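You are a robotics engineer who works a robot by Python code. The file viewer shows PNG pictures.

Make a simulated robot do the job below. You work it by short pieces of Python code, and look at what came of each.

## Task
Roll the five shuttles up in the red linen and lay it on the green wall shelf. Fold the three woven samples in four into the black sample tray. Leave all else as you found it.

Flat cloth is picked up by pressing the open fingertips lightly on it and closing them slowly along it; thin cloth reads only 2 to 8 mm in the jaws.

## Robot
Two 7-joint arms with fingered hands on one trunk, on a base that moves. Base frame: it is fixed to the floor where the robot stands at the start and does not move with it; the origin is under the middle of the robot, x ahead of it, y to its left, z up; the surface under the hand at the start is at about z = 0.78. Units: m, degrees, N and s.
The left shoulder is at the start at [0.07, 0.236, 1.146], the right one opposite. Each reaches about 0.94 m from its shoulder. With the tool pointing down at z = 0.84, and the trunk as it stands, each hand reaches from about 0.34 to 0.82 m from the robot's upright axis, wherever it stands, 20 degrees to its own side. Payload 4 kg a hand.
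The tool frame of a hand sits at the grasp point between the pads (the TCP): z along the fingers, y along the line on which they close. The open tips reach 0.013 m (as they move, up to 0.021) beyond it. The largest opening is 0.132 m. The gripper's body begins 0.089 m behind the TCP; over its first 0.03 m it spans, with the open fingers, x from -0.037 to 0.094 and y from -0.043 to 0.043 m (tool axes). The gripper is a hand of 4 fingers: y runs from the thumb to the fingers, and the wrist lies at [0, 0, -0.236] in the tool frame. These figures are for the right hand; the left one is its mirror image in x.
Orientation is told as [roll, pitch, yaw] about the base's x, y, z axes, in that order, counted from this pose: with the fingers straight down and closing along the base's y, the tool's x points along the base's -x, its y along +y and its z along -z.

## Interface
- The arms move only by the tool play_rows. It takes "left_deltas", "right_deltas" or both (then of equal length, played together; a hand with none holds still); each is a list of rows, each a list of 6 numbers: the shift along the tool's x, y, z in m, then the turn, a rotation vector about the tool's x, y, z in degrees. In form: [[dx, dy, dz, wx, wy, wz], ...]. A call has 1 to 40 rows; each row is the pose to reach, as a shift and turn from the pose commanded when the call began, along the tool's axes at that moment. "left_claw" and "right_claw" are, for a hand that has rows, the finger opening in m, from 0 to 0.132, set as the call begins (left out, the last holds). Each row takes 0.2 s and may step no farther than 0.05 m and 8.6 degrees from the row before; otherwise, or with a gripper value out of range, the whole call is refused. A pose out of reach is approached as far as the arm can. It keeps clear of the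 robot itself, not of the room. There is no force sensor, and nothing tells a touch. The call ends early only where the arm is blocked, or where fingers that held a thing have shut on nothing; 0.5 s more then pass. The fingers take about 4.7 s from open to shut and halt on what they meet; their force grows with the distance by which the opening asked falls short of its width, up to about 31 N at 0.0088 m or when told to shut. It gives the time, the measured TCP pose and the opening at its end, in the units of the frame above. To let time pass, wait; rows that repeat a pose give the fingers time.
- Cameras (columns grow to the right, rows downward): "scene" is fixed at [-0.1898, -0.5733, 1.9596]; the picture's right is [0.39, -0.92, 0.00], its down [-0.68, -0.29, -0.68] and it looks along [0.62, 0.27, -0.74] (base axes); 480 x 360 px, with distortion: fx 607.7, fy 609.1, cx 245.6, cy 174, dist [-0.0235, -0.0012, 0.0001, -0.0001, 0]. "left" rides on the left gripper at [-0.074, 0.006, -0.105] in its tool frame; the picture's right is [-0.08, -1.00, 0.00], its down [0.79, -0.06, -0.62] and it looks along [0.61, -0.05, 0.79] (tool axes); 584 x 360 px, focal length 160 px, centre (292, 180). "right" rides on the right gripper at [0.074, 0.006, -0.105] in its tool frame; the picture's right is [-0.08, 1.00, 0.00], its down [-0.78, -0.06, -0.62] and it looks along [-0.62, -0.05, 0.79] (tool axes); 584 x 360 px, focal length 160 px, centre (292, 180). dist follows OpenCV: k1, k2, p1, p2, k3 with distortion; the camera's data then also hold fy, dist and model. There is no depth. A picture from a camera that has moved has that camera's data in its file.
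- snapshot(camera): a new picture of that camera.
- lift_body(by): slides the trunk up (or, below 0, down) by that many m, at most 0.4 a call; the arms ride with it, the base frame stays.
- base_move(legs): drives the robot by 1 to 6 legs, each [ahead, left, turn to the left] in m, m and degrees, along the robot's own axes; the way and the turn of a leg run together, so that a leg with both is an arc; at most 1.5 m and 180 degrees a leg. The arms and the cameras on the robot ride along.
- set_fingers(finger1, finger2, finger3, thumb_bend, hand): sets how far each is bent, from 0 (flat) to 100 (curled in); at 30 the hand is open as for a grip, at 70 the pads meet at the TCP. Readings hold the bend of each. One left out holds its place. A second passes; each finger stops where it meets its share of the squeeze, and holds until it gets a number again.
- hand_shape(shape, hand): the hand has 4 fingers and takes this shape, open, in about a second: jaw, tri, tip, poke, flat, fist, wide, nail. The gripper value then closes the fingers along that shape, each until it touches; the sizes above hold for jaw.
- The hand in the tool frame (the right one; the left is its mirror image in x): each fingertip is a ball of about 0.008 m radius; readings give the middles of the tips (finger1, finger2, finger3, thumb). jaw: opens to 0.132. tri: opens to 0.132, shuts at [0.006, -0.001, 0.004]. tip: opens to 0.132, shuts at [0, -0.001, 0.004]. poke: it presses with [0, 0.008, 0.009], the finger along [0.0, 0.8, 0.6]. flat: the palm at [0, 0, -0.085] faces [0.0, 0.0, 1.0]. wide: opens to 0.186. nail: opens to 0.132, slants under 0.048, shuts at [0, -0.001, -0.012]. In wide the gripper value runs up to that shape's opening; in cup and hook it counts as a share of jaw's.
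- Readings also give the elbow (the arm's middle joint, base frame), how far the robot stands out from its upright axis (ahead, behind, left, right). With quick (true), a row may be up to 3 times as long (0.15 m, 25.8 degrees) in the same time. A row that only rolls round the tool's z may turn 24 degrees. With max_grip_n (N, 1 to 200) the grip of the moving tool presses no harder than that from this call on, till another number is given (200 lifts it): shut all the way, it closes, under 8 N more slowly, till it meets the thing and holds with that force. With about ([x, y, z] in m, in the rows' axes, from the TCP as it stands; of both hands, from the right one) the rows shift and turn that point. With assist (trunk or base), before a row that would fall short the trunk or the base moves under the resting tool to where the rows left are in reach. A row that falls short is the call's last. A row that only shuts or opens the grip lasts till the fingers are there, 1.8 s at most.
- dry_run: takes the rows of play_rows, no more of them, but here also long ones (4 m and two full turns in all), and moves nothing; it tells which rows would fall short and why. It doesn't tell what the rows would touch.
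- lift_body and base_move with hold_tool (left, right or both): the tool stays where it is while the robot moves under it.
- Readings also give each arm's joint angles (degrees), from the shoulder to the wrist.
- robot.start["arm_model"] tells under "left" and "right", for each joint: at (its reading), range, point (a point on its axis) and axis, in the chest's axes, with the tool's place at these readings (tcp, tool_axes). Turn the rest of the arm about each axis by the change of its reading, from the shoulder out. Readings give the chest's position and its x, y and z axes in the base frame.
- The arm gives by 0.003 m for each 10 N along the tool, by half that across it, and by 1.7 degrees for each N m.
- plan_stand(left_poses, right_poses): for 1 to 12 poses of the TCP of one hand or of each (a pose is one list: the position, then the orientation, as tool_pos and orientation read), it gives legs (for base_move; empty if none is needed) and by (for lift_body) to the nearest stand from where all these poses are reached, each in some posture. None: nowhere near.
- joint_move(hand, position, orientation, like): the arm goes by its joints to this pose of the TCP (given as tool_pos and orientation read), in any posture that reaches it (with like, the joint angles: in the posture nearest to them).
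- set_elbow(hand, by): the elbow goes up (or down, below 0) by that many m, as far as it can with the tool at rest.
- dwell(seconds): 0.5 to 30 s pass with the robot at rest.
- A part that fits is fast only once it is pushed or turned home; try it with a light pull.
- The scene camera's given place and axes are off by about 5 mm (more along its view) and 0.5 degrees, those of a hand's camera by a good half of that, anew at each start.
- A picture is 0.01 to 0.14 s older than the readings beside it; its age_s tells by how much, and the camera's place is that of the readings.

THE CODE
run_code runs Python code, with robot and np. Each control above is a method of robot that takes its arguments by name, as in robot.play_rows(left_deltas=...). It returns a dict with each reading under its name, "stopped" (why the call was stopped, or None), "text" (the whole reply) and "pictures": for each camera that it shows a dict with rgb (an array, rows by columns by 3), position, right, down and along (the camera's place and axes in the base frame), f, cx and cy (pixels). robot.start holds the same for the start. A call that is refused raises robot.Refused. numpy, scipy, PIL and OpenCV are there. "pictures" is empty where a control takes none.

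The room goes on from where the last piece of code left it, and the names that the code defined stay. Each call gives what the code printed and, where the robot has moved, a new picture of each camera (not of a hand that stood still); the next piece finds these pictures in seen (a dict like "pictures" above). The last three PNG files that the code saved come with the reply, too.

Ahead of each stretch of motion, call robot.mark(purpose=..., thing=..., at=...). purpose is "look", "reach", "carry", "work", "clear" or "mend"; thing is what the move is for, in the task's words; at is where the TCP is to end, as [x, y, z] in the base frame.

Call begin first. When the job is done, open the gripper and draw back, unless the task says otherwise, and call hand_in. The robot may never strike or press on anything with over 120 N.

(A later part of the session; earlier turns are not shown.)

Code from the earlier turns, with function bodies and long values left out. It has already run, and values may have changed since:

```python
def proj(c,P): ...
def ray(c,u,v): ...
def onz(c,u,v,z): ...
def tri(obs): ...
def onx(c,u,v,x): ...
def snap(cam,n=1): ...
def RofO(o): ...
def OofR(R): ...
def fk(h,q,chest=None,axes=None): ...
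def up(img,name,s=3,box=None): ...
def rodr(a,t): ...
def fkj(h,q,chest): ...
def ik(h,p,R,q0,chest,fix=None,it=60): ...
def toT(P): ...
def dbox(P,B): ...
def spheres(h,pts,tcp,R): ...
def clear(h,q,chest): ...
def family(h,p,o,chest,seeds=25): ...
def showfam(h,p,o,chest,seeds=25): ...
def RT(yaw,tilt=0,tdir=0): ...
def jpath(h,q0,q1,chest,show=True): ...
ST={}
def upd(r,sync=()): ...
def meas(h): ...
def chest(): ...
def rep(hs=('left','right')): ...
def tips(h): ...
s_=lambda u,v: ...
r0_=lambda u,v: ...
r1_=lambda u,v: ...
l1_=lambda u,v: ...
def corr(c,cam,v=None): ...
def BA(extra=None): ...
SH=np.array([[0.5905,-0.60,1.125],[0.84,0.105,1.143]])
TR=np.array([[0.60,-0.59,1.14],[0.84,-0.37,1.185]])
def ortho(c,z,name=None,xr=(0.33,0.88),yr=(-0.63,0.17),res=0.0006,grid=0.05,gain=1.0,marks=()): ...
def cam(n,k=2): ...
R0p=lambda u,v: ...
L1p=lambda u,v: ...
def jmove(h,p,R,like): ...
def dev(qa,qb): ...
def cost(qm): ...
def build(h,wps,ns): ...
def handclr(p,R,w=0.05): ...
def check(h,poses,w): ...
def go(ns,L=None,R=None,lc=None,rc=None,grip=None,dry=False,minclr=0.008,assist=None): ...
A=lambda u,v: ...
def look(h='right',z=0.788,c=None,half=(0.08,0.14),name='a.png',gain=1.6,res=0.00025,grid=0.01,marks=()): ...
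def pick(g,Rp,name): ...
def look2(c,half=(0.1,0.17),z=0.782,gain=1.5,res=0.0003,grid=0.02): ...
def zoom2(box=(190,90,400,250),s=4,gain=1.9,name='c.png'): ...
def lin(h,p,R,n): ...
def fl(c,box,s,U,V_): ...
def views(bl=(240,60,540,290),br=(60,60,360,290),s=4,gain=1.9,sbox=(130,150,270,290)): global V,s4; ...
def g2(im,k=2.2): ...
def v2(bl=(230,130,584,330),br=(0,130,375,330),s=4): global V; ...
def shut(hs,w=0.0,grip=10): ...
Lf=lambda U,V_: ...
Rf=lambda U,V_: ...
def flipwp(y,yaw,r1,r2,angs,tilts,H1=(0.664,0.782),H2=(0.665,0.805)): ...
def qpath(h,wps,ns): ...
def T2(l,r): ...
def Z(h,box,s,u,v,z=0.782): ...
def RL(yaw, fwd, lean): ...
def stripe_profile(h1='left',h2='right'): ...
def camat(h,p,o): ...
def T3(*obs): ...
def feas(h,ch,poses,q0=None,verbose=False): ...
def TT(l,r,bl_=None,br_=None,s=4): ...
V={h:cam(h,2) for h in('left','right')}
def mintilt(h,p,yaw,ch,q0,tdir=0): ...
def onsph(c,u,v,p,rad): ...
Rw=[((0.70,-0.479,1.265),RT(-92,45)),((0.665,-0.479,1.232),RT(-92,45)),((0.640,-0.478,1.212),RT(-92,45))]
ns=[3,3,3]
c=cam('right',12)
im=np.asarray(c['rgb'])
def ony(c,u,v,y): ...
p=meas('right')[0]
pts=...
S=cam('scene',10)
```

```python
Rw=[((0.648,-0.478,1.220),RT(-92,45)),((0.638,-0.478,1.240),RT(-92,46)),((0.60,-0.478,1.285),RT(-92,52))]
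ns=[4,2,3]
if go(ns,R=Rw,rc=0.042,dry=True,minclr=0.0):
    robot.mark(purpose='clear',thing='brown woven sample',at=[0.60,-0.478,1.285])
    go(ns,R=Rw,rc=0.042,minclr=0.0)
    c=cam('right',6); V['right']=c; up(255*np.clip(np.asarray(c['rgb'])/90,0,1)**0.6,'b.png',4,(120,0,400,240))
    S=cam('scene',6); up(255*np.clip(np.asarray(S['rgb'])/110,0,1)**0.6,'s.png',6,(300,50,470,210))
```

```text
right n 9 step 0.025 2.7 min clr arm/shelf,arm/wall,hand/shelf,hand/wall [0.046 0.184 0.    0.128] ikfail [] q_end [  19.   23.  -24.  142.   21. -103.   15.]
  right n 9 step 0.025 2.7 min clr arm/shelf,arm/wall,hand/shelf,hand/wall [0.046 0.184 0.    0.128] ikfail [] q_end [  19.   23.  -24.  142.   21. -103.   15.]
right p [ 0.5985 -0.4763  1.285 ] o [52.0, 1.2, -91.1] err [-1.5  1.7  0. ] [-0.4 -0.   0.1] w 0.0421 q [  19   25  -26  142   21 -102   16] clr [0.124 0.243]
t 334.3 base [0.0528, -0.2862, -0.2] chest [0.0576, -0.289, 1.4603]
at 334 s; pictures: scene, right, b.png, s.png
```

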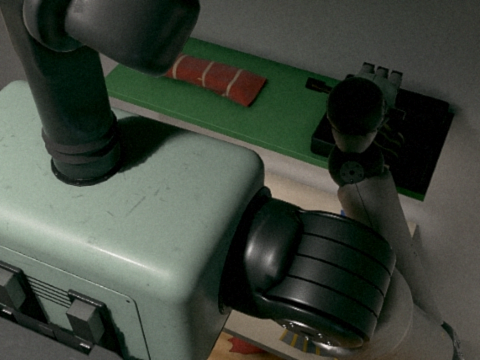

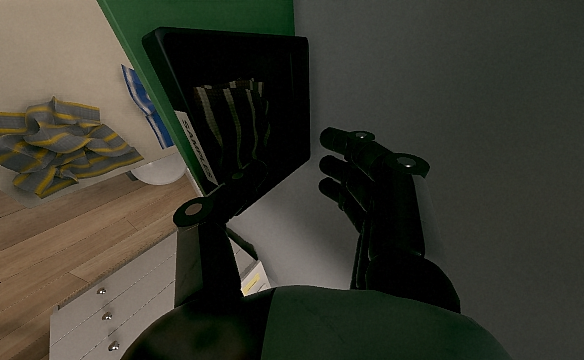

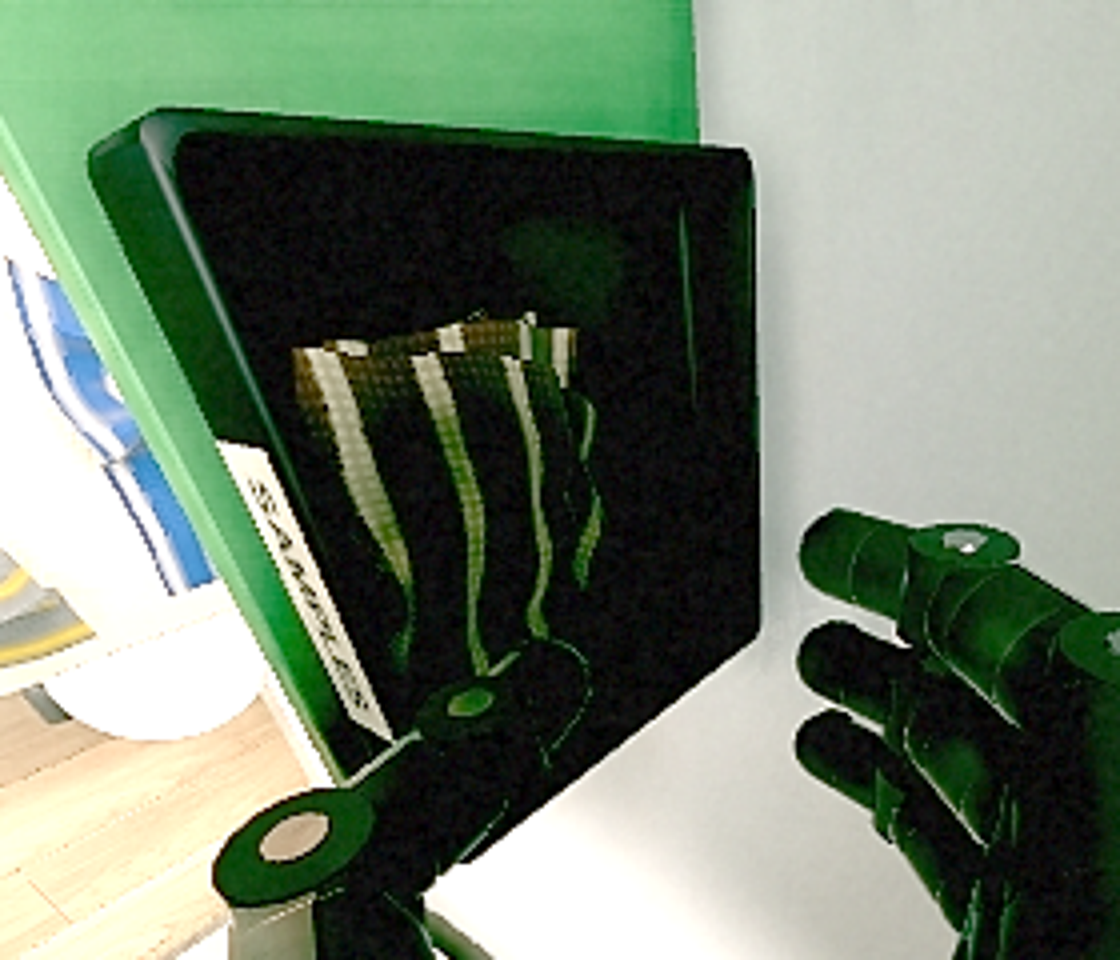

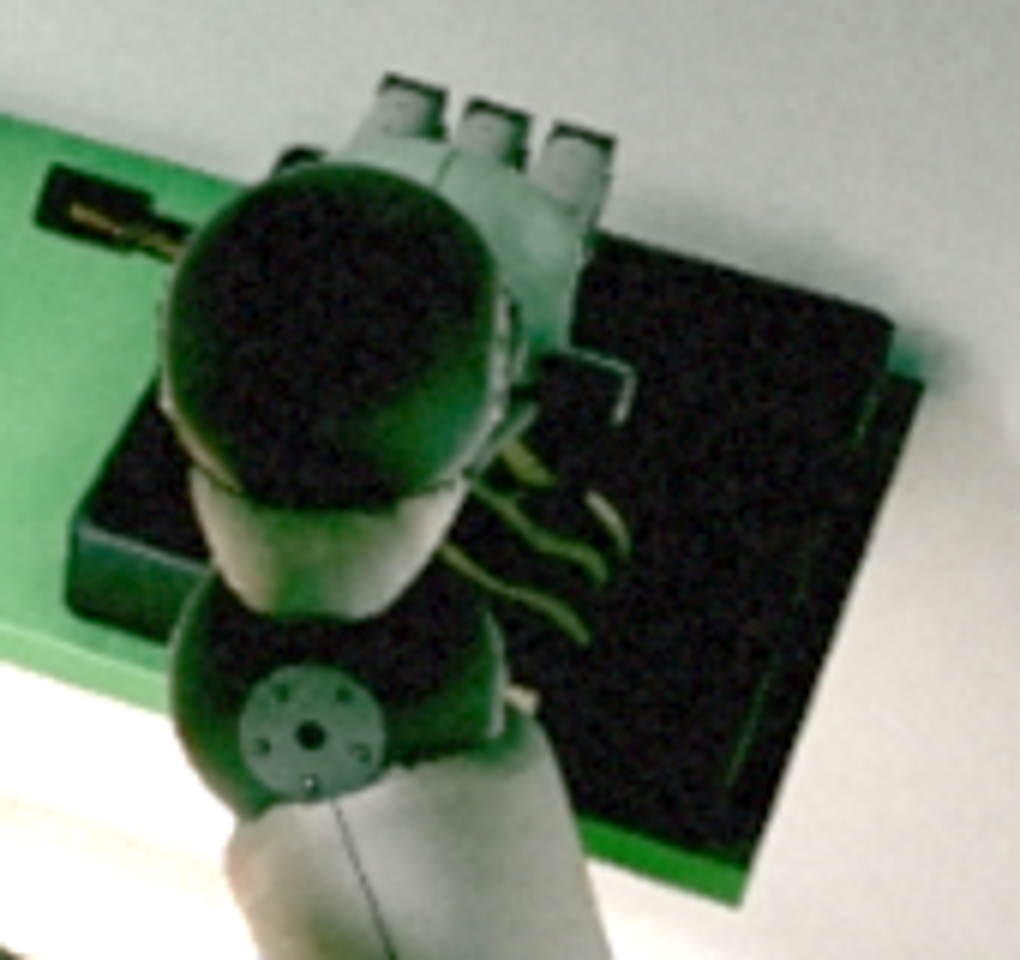

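```python
c=cam('right',16); V['right']=c; S=cam('scene',16)
def bright(c,m=70): 
    d=dict(c); d['rgb']=255*np.clip(np.asarray(c['rgb'])/m,0,1)**0.6; return d
ortho(bright(c,50),1.165,'b.png',xr=(0.55,0.82),yr=(-0.61,-0.34),res=0.0003,grid=0.02)
ortho(bright(S,60),1.165,'s.png',xr=(0.55,0.82),yr=(-0.61,-0.34),res=0.0003,grid=0.02)
for (U,V_),(U2,V2) in [((398,668),(582,640)),((483,672),(600,580)),((540,636),(625,548))]:
    print(tri([(c,120+U/4,V_/4),(S,300+U2/6,50+V2/6)]))
```

```text
(array([ 0.60307802, -0.5187307 ,  1.16605815]), [0.016260895899432644, 0.016260895899432828])
(array([ 0.62129904, -0.52308107,  1.17904263]), [0.010881632441129913, 0.010881632441129807])
(array([ 0.65442758, -0.52807991,  1.16637907]), [0.008171474303368606, 0.008171474303368901])
at 334 s; pictures: b.png, s.png
```

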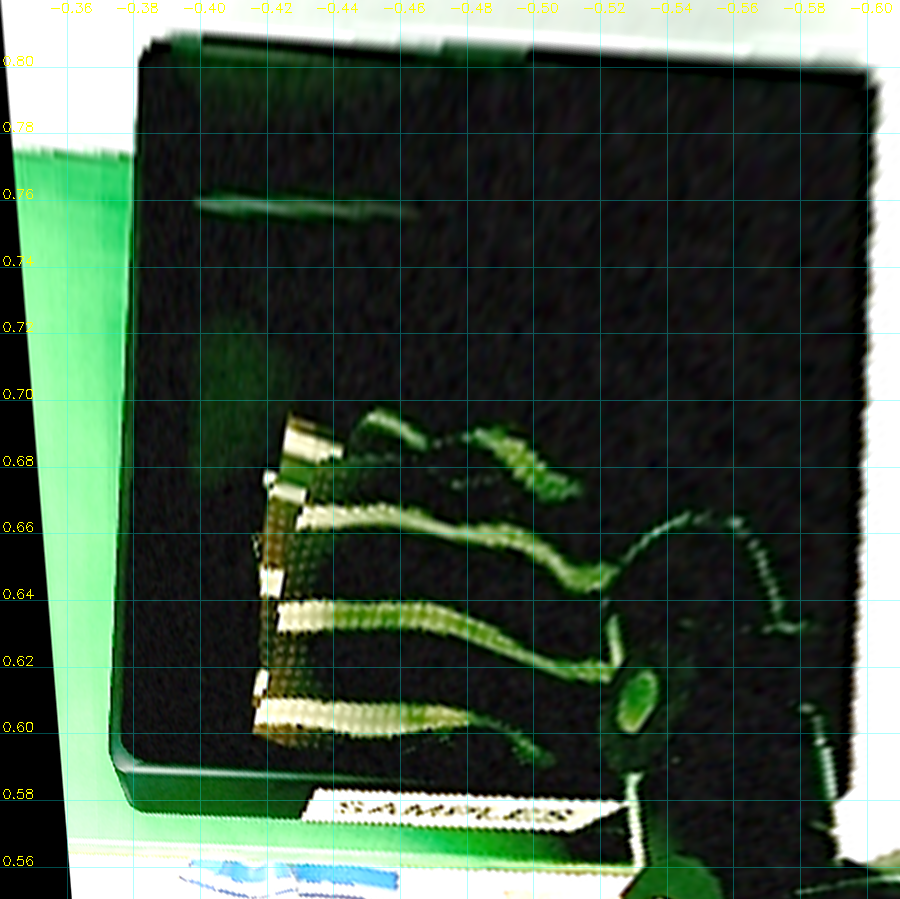

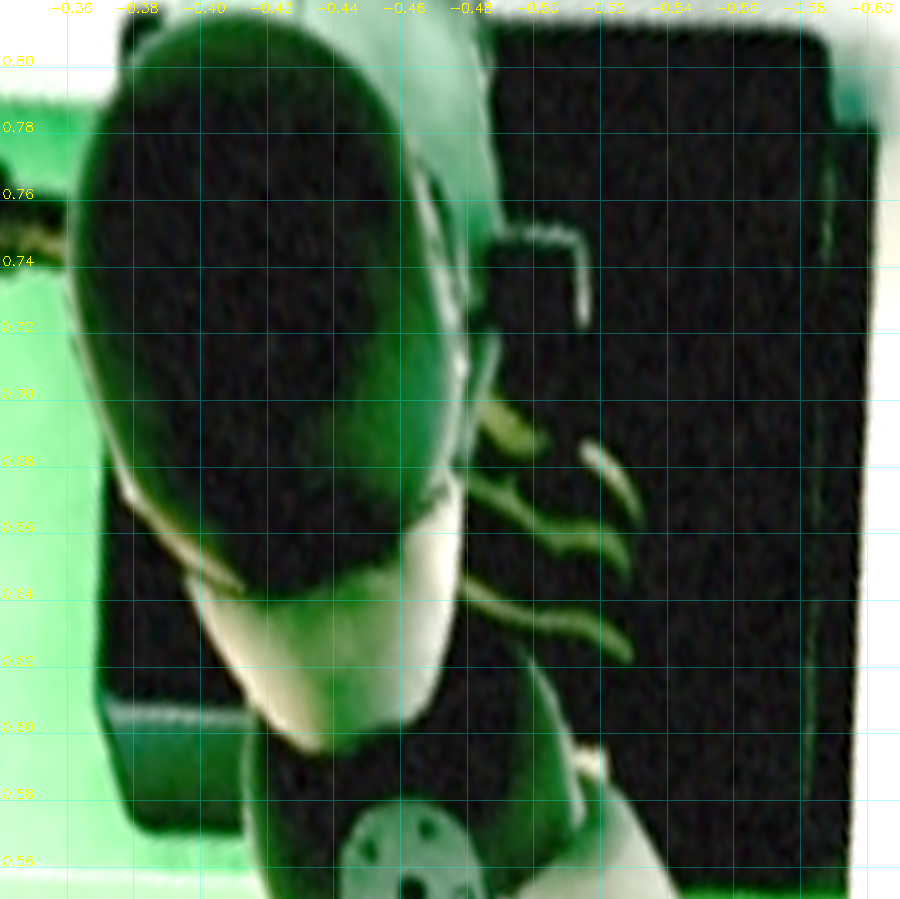

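```python
ch=(0.059,-0.467,1.46)
print(feas('right',ch,[((0.60,-0.66,1.2),RT(-60,40)),((0.52,-0.64,1.0),RT(-20,15)),((0.40,-0.55,0.83),RT(0)),((0.395,-0.55,0.792),RT(0))]))
print(feas('left',ch,[((0.45,-0.35,0.86),RT(180)),((0.40,-0.435,0.83),RT(180)),((0.40,-0.435,0.792),RT(180))]))
robot.mark(purpose='reach',thing='gray woven sample',at=[0.40,-0.55,0.83])
r=upd(robot.base_move(legs=[[0.003,-0.18,0]]),sync=('left','right')); rep()
S=cam('scene',10); up(255*np.clip(np.asarray(S['rgb'])/90,0,1)**0.6,'s.png',6,(300,50,470,210))
V={h:cam(h,2) for h in('left','right')}
ortho(V['left'],0.783,'a.png',xr=(0.33,0.63),yr=(-0.63,-0.33),res=0.0003,grid=0.02,gain=1.8)
ortho(V['right'],0.783,'b.png',xr=(0.33,0.63),yr=(-0.63,-0.33),res=0.0003,grid=0.02,gain=2.2)
```

```text
['ok 0.070 q4 133 q6 -102', 'ok 0.044 q4 119 q6 -99', 'ok 0.136 q4 99 q6 -87', 'ok 0.156 q4 92 q6 -81']
['ok 0.086 q4 99 q6 -92', 'ok 0.139 q4 95 q6 -87', 'ok 0.155 q4 88 q6 -81']
left p [ 0.5037 -0.2711  0.8752] o [0.0, 3.0, 179.8] err [0. 0. 0.] [0. 0. 0.] w 0.0493 q [ -5   0  -4 100  -9 -92 -77] clr [0.047 0.278]
right p [ 0.6016 -0.6591  1.2852] o [51.9, 1.3, -91.3] err [0. 0. 0.] [0. 0. 0.] w 0.0421 q [  19   25  -26  142   21 -103   16] clr [0.134 0.233]
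t 336.3 base [0.0557, -0.4664, -0.4] chest [0.0609, -0.4697, 1.4602]
at 336 s; pictures: scene, right, left, s.png, a.png, b.png
```

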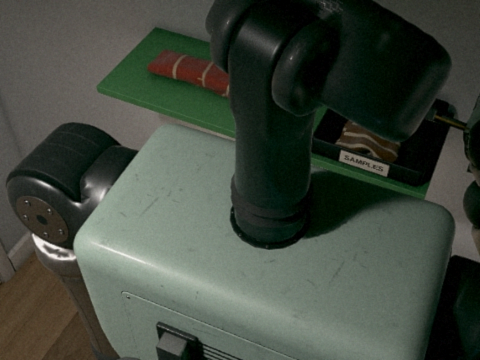

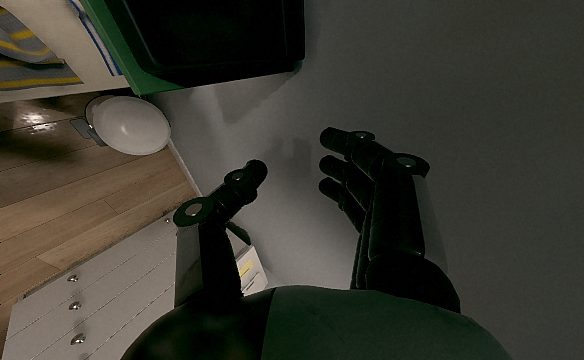

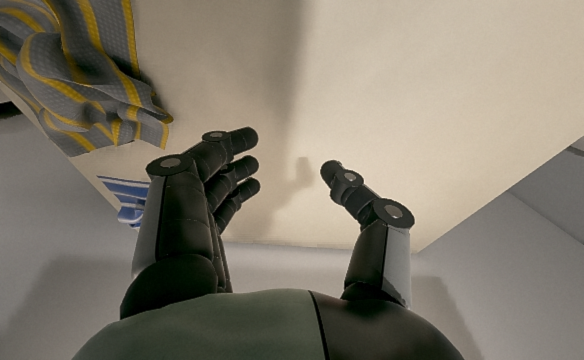

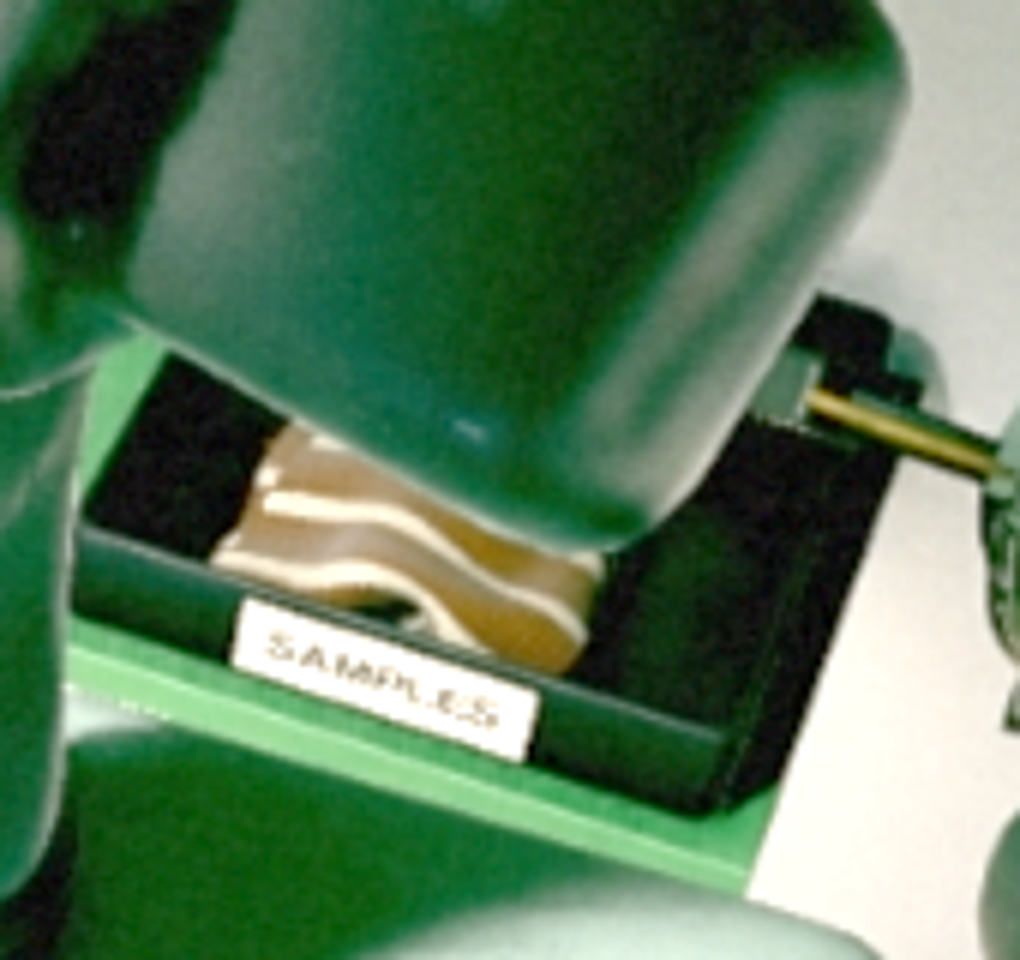

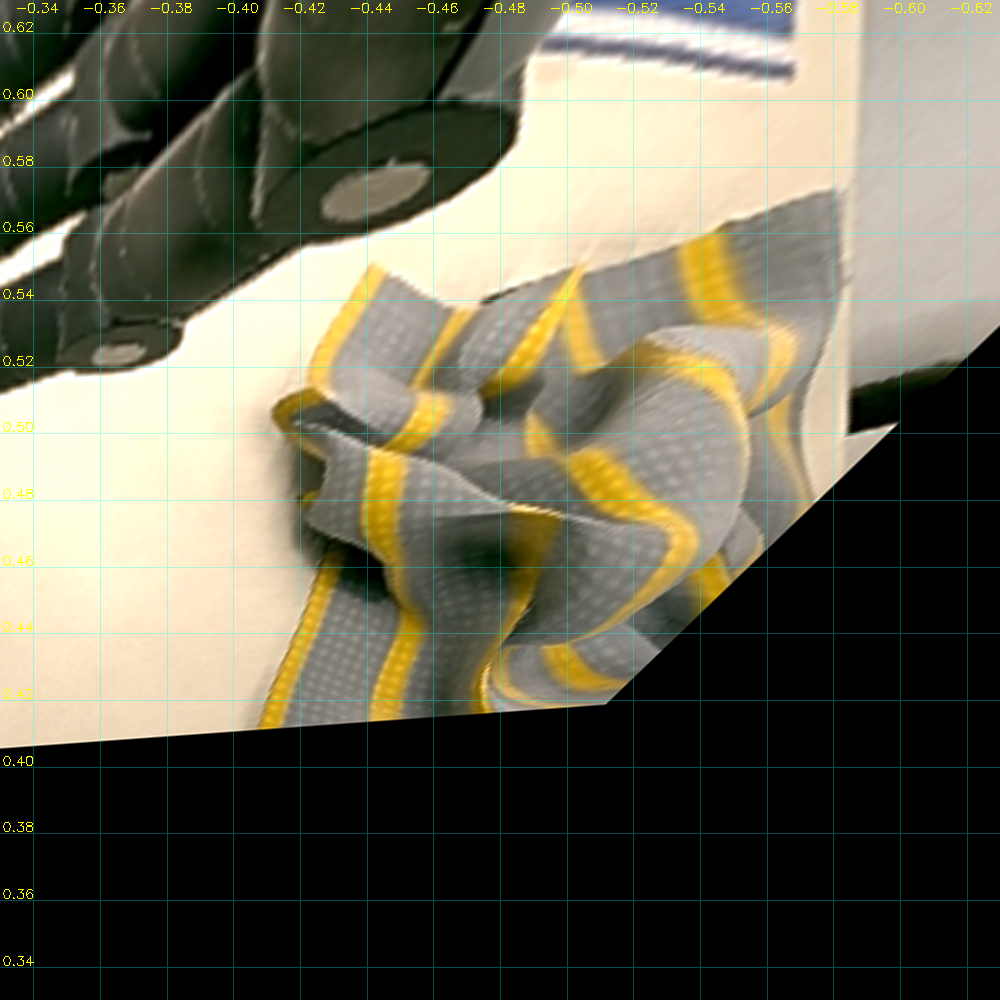

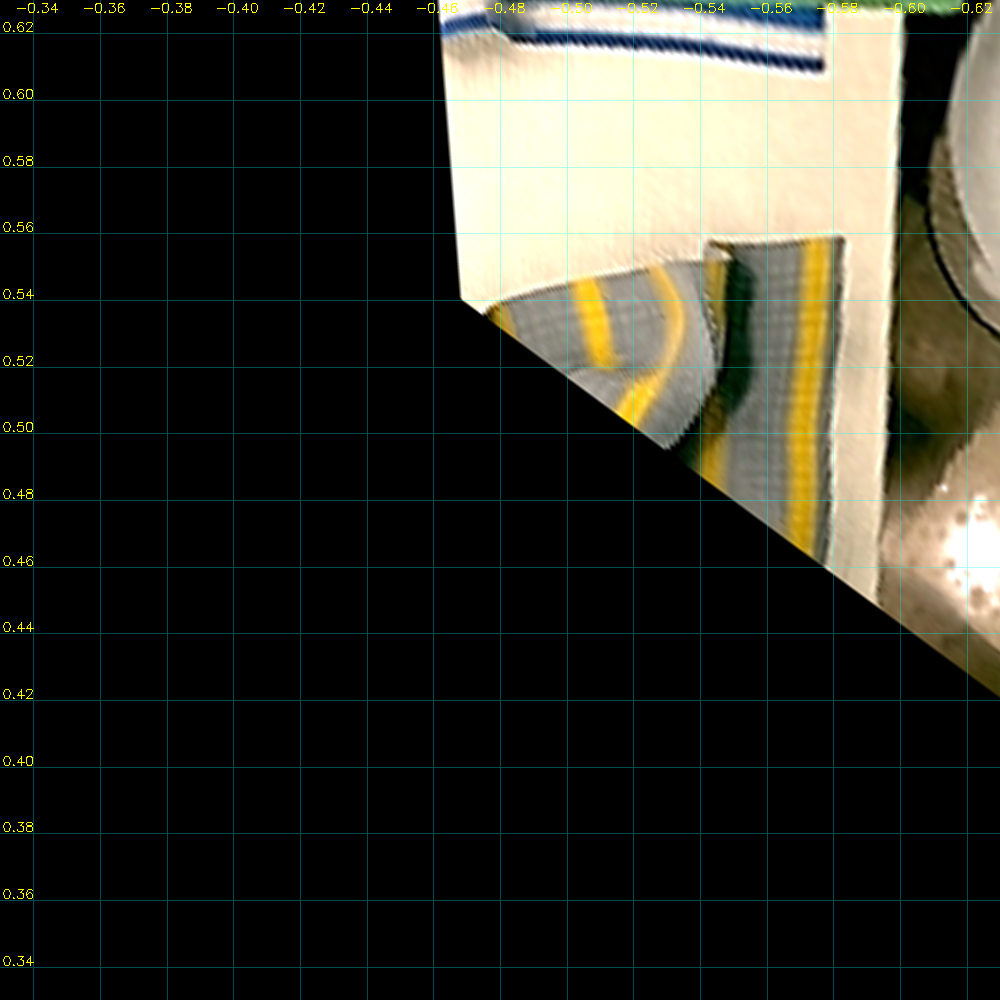

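```python
Rw=[((0.565,-0.675,1.19),RT(-72,42)),((0.49,-0.655,1.05),RT(-42,24)),((0.42,-0.60,0.92),RT(-14,9)),((0.39,-0.562,0.84),RT(0,3))]
Lw=[((0.49,-0.29,0.875),RT(180,3)),((0.45,-0.345,0.872),RT(180,3)),((0.41,-0.40,0.86),RT(180,3)),((0.39,-0.42,0.84),RT(180,3))]
ns=[5,5,5,4]
if go(ns,L=Lw,R=Rw,lc=0.042,dry=True):
    robot.mark(purpose='reach',thing='gray woven sample',at=[0.39,-0.562,0.84])
    go(ns,L=Lw,R=Rw,lc=0.042)
    V={h:cam(h,2) for h in('left','right')}
    bl=(200,100,520,340); br=(100,100,420,340)
    up(g2(V['left']['rgb'])[::-1,::-1],'a.png',4,bl); up(g2(V['right']['rgb'])[::-1,::-1],'b.png',4,br)
```

```text
left n 19 step 0.016 0.1 min clr arm/shelf,arm/wall,hand/shelf,hand/wall [0.046 0.277 0.165 0.28 ] ikfail [] q_end [ -9.  10. -38. 102.  -0. -87. -51.]
  right n 19 step 0.034 7.5 min clr arm/shelf,arm/wall,hand/shelf,hand/wall [0.075 0.232 0.024 0.171] ikfail [] q_end [-14.  10. -33. 106.   9. -86. -65.]
  left n 19 step 0.016 0.1 min clr arm/shelf,arm/wall,hand/shelf,hand/wall [0.046 0.277 0.165 0.28 ] ikfail [] q_end [ -9.  10. -38. 102.  -0. -87. -51.]
  right n 19 step 0.034 7.5 min clr arm/shelf,arm/wall,hand/shelf,hand/wall [0.075 0.232 0.024 0.171] ikfail [] q_end [-14.  10. -33. 106.   9. -86. -65.]
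left p [ 0.3899 -0.4183  0.8397] o [0.0, 3.0, 179.9] err [-0.1  1.7 -0.3] [-0.   0.  -0.1] w 0.042 q [ -9  10 -38 102  -1 -86 -50] clr [0.161 0.386]
right p [ 0.3897 -0.5601  0.8405] o [0.2, -3.0, 0.1] err [-0.3  1.9  0.5] [0.2 0.  0.1] w 0.0421 q [-14  10 -31 105   5 -86 -62] clr [0.156 0.382]
t 340.6 base [0.0556, -0.4663, -0.4] chest [0.0588, -0.4676, 1.4604]
at 341 s; pictures: scene, right, left, a.png, b.png
```

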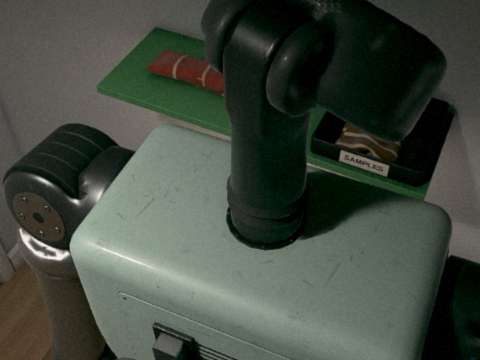

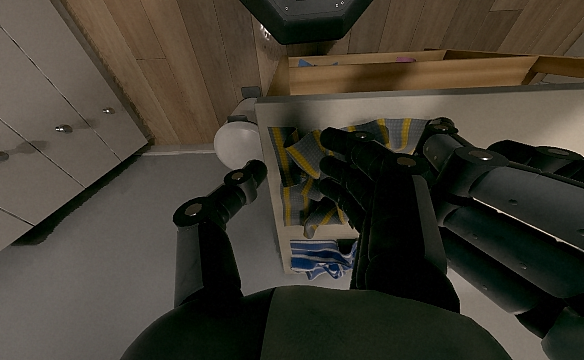

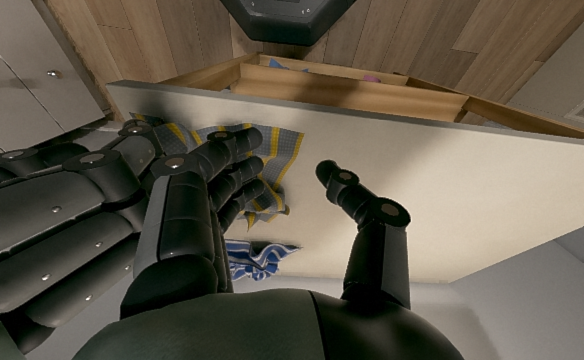

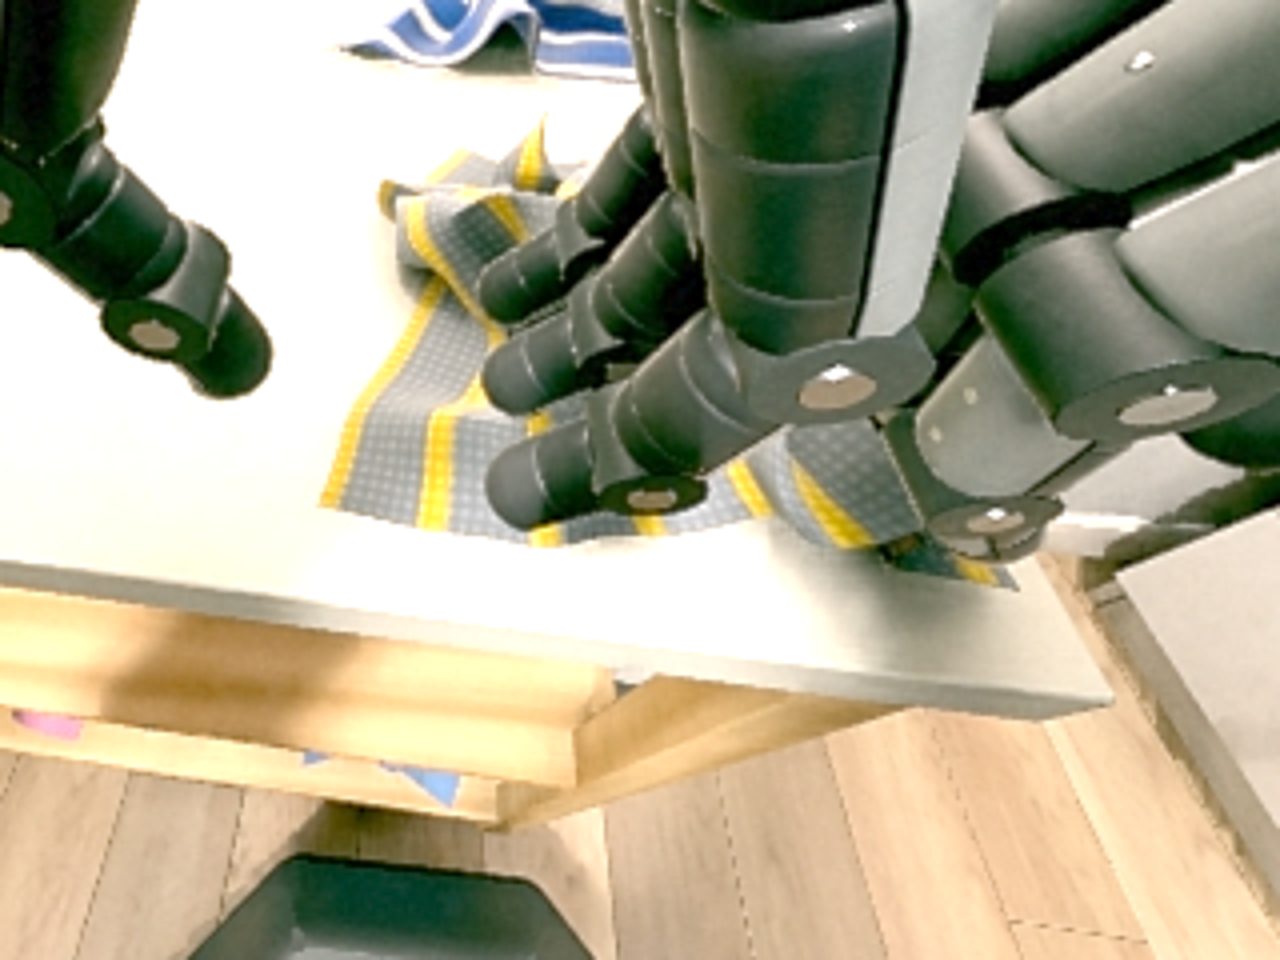

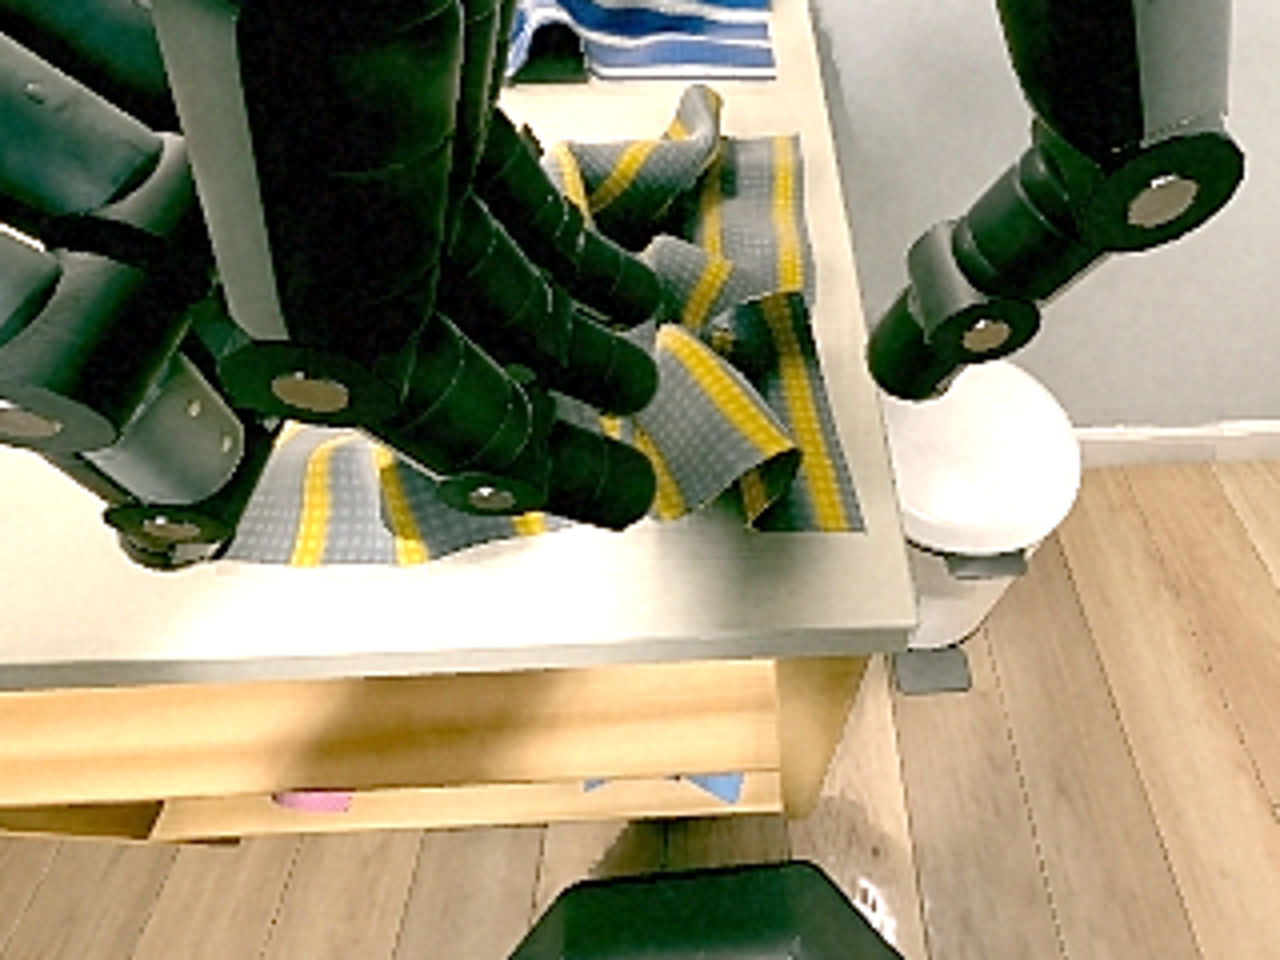

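```python
print('NL',Z('left',bl,4,318,507),Z('left',bl,4,430,528),Z('left',bl,4,545,546),'side',Z('left',bl,4,360,400))
print('NR',Z('right',br,4,865,531),Z('right',br,4,750,529),Z('right',br,4,670,519),Z('right',br,4,530,534),'side',Z('right',br,4,820,370),'table corner',Z('right',br,4,916,622,0.78))
print(TT((1018,589),(865,531)),TT((850,546),(790,452)),TT((760,516),(672,518)),TT((652,535),(528,534)),TT((545,546),(412,563)),TT((430,528),(305,564)))
ortho(V['left'],0.782,'a.png',xr=(0.34,0.58),yr=(-0.62,-0.36),res=0.0003,grid=0.02,gain=1.8)
ortho(V['right'],0.782,'b.png',xr=(0.34,0.58),yr=(-0.62,-0.36),res=0.0003,grid=0.02,gain=2.2)
```

```text
NL [ 0.3841 -0.4044  0.782 ] [ 0.3806 -0.4334  0.782 ] [ 0.3781 -0.462   0.782 ] side [ 0.418  -0.4125  0.782 ]
NR [ 0.3756 -0.5847  0.782 ] [ 0.3786 -0.5552  0.782 ] [ 0.383  -0.5344  0.782 ] [ 0.3819 -0.4983  0.782 ] side [ 0.4277 -0.5798  0.782 ] table corner [ 0.3534 -0.5932  0.78  ]
(array([ 0.3815, -0.5872,  0.7678]), 0.0001) (array([ 0.4096, -0.5687,  0.7463]), 0.009) (array([ 0.3975, -0.5314,  0.7589]), 0.0035) (array([ 0.3873, -0.4938,  0.7712]), 0.0005) (array([ 0.3815, -0.4644,  0.7722]), 0.0006) (array([ 0.3847, -0.4342,  0.7702]), 0.0009)
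at 341 s; pictures: a.png, b.png
```

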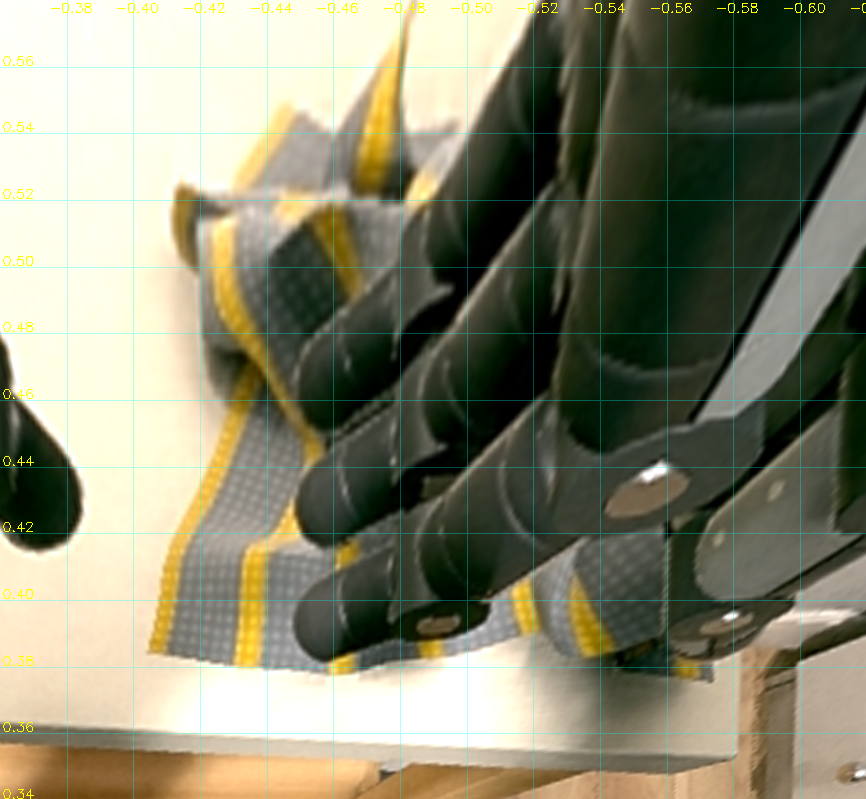

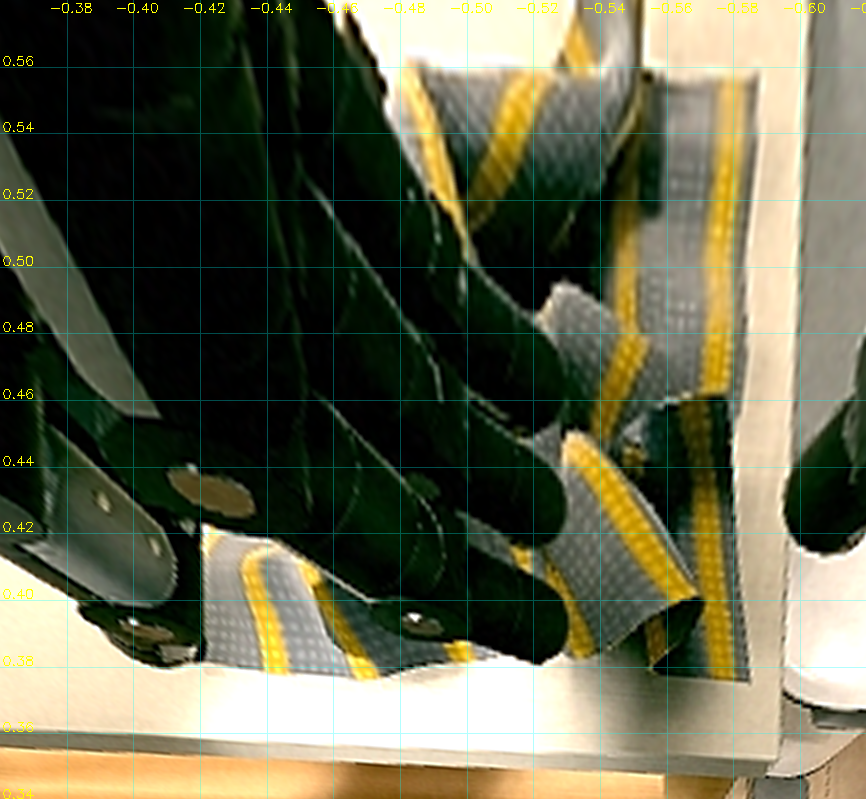

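```python
robot.mark(purpose='reach',thing='gray woven sample, near-left corner',at=[0.394,-0.443,0.792])
go([3,2],L=[((0.394,-0.441,0.812),RT(175,0)),((0.394,-0.4435,0.7915),RT(174,0))],R=[((0.39,-0.576,0.84),RT(0,2)),None])
print(tips('left').round(4))
V={'left':cam('left',2)}; up(g2(V['left']['rgb'],2.0)[::-1,::-1],'a.png',5,(190,90,410,260))
```

```text
left n 5 step 0.015 2.7 min clr arm/shelf,arm/wall,hand/shelf,hand/wall [0.151 0.375 0.25  0.382] ikfail [] q_end [ -5.   5. -38.  88.  -4. -82. -54.]
  right n 5 step 0.007 0.5 min clr arm/shelf,arm/wall,hand/shelf,hand/wall [0.149 0.378 0.244 0.383] ikfail [] q_end [-15.   9. -27. 105.   3. -87. -65.]
left p [ 0.3941 -0.4431  0.7936] o [0.1, 0.0, 174.3] err [0.1 0.4 2.1] [-0.1  0.   0.3] w 0.0423 q [ -5   5 -38  89  -4 -82 -53] clr [0.16  0.376]
right p [ 0.3895 -0.5742  0.84  ] o [-0.1, -2.2, 0.1] err [-0.5  1.8  0. ] [-0.1 -0.2  0.1] w 0.0421 q [-15   9 -28 106   4 -86 -64] clr [0.152 0.38 ]
t 342.0 base [0.0556, -0.4663, -0.4] chest [0.0587, -0.4678, 1.4606]
[[ 0.3683 -0.4691  0.7882]
 [ 0.3917 -0.4722  0.789 ]
 [ 0.4138 -0.4751  0.7882]
 [ 0.397  -0.4117  0.79  ]]
at 342 s; pictures: scene, right, left, a.png
```

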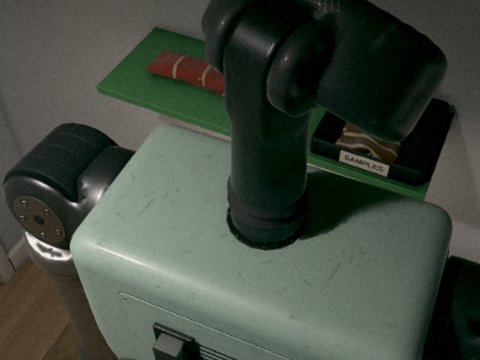

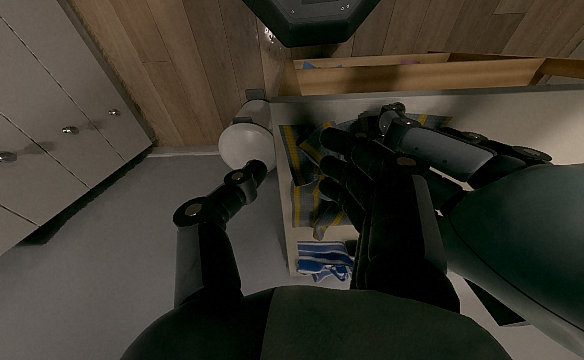

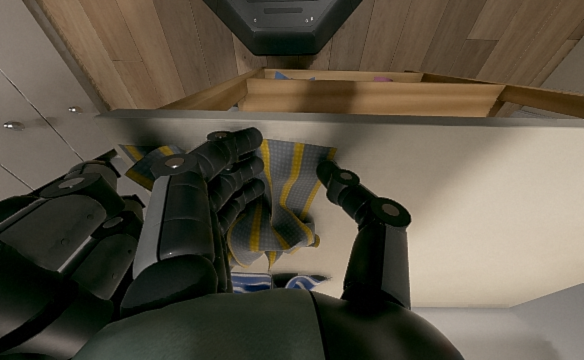

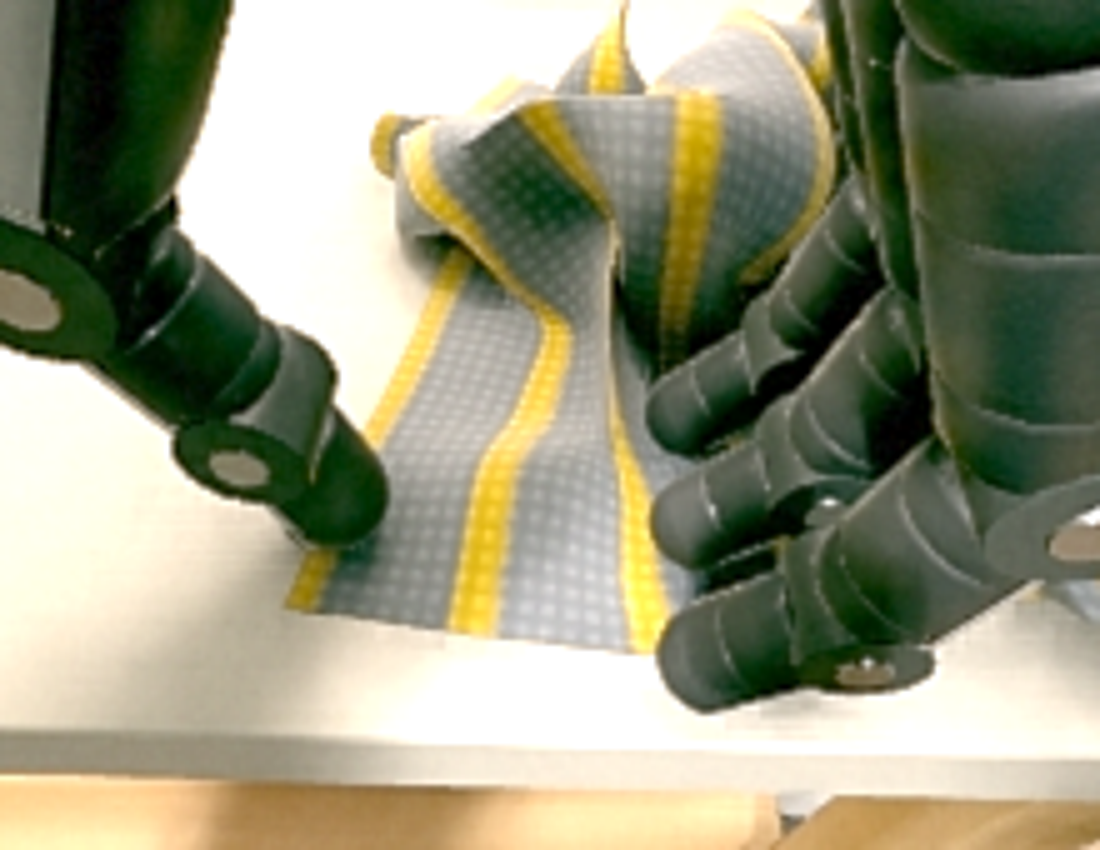

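```python
shut(['left'],0.0,10)
robot.mark(purpose='work',thing='gray woven sample, near edge',at=[0.40,-0.395,0.806])
go([2,3],L=[((0.395,-0.433,0.803),RT(174,0)),((0.398,-0.395,0.806),RT(176,0))],R=[((0.388,-0.572,0.836),RT(0,2)),((0.385,-0.548,0.822),RT(-2,1))])
V={h:cam(h,2) for h in('left','right')}
bl=(200,90,520,330); br=(120,90,440,330)
up(g2(V['left']['rgb'])[::-1,::-1],'a.png',4,bl); up(g2(V['right']['rgb'])[::-1,::-1],'b.png',4,br)
print(ST['left_fingertips'])
```

```text
left p [ 0.3948 -0.4431  0.7941] o [0.1, 0.1, 174.3] err [0.8 0.4 2.6] [-0.1 -0.1  0.3] w 0.0 q [ -5   5 -38  89  -4 -82 -53] clr [0.16  0.376]
t 344.7 base [0.0556, -0.4663, -0.4] chest [0.0585, -0.4677, 1.4604]
[[-0.0224, -0.004, 0.0026], [0.0, 0.0068, 0.0057], [0.0232, -0.0031, 0.0036], [-0.0003, -0.0109, 0.0038]]
  left n 5 step 0.017 1.0 min clr arm/shelf,arm/wall,hand/shelf,hand/wall [0.152 0.373 0.269 0.381] ikfail [] q_end [ -9.   6. -30.  95.  -7. -84. -57.]
  right n 5 step 0.013 1.1 min clr arm/shelf,arm/wall,hand/shelf,hand/wall [0.15  0.378 0.245 0.383] ikfail [] q_end [-13.   8. -32. 101.   6. -85. -61.]
left p [ 0.3975 -0.3941  0.8057] o [0.3, -0.2, 175.9] err [-0.5  0.9 -0.3] [-0.3  0.2 -0.1] w 0.0 q [-10   6 -29  95  -8 -84 -57] clr [0.153 0.375]
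right p [ 0.385  -0.546   0.8221] o [0.0, -1.1, -1.8] err [0.  2.  0.1] [-0.  -0.1  0.2] w 0.0421 q [-12   8 -33 101   6 -85 -60] clr [0.158 0.383]
t 346.4 base [0.0556, -0.4663, -0.4] chest [0.059, -0.4678, 1.4604]
[[-0.0233, -0.0061, 0.0026], [0.0005, 0.0076, 0.0064], [0.0224, -0.0048, 0.003], [-0.0002, -0.0098, 0.0023]]
at 346 s; pictures: scene, right, left, a.png, b.png
```

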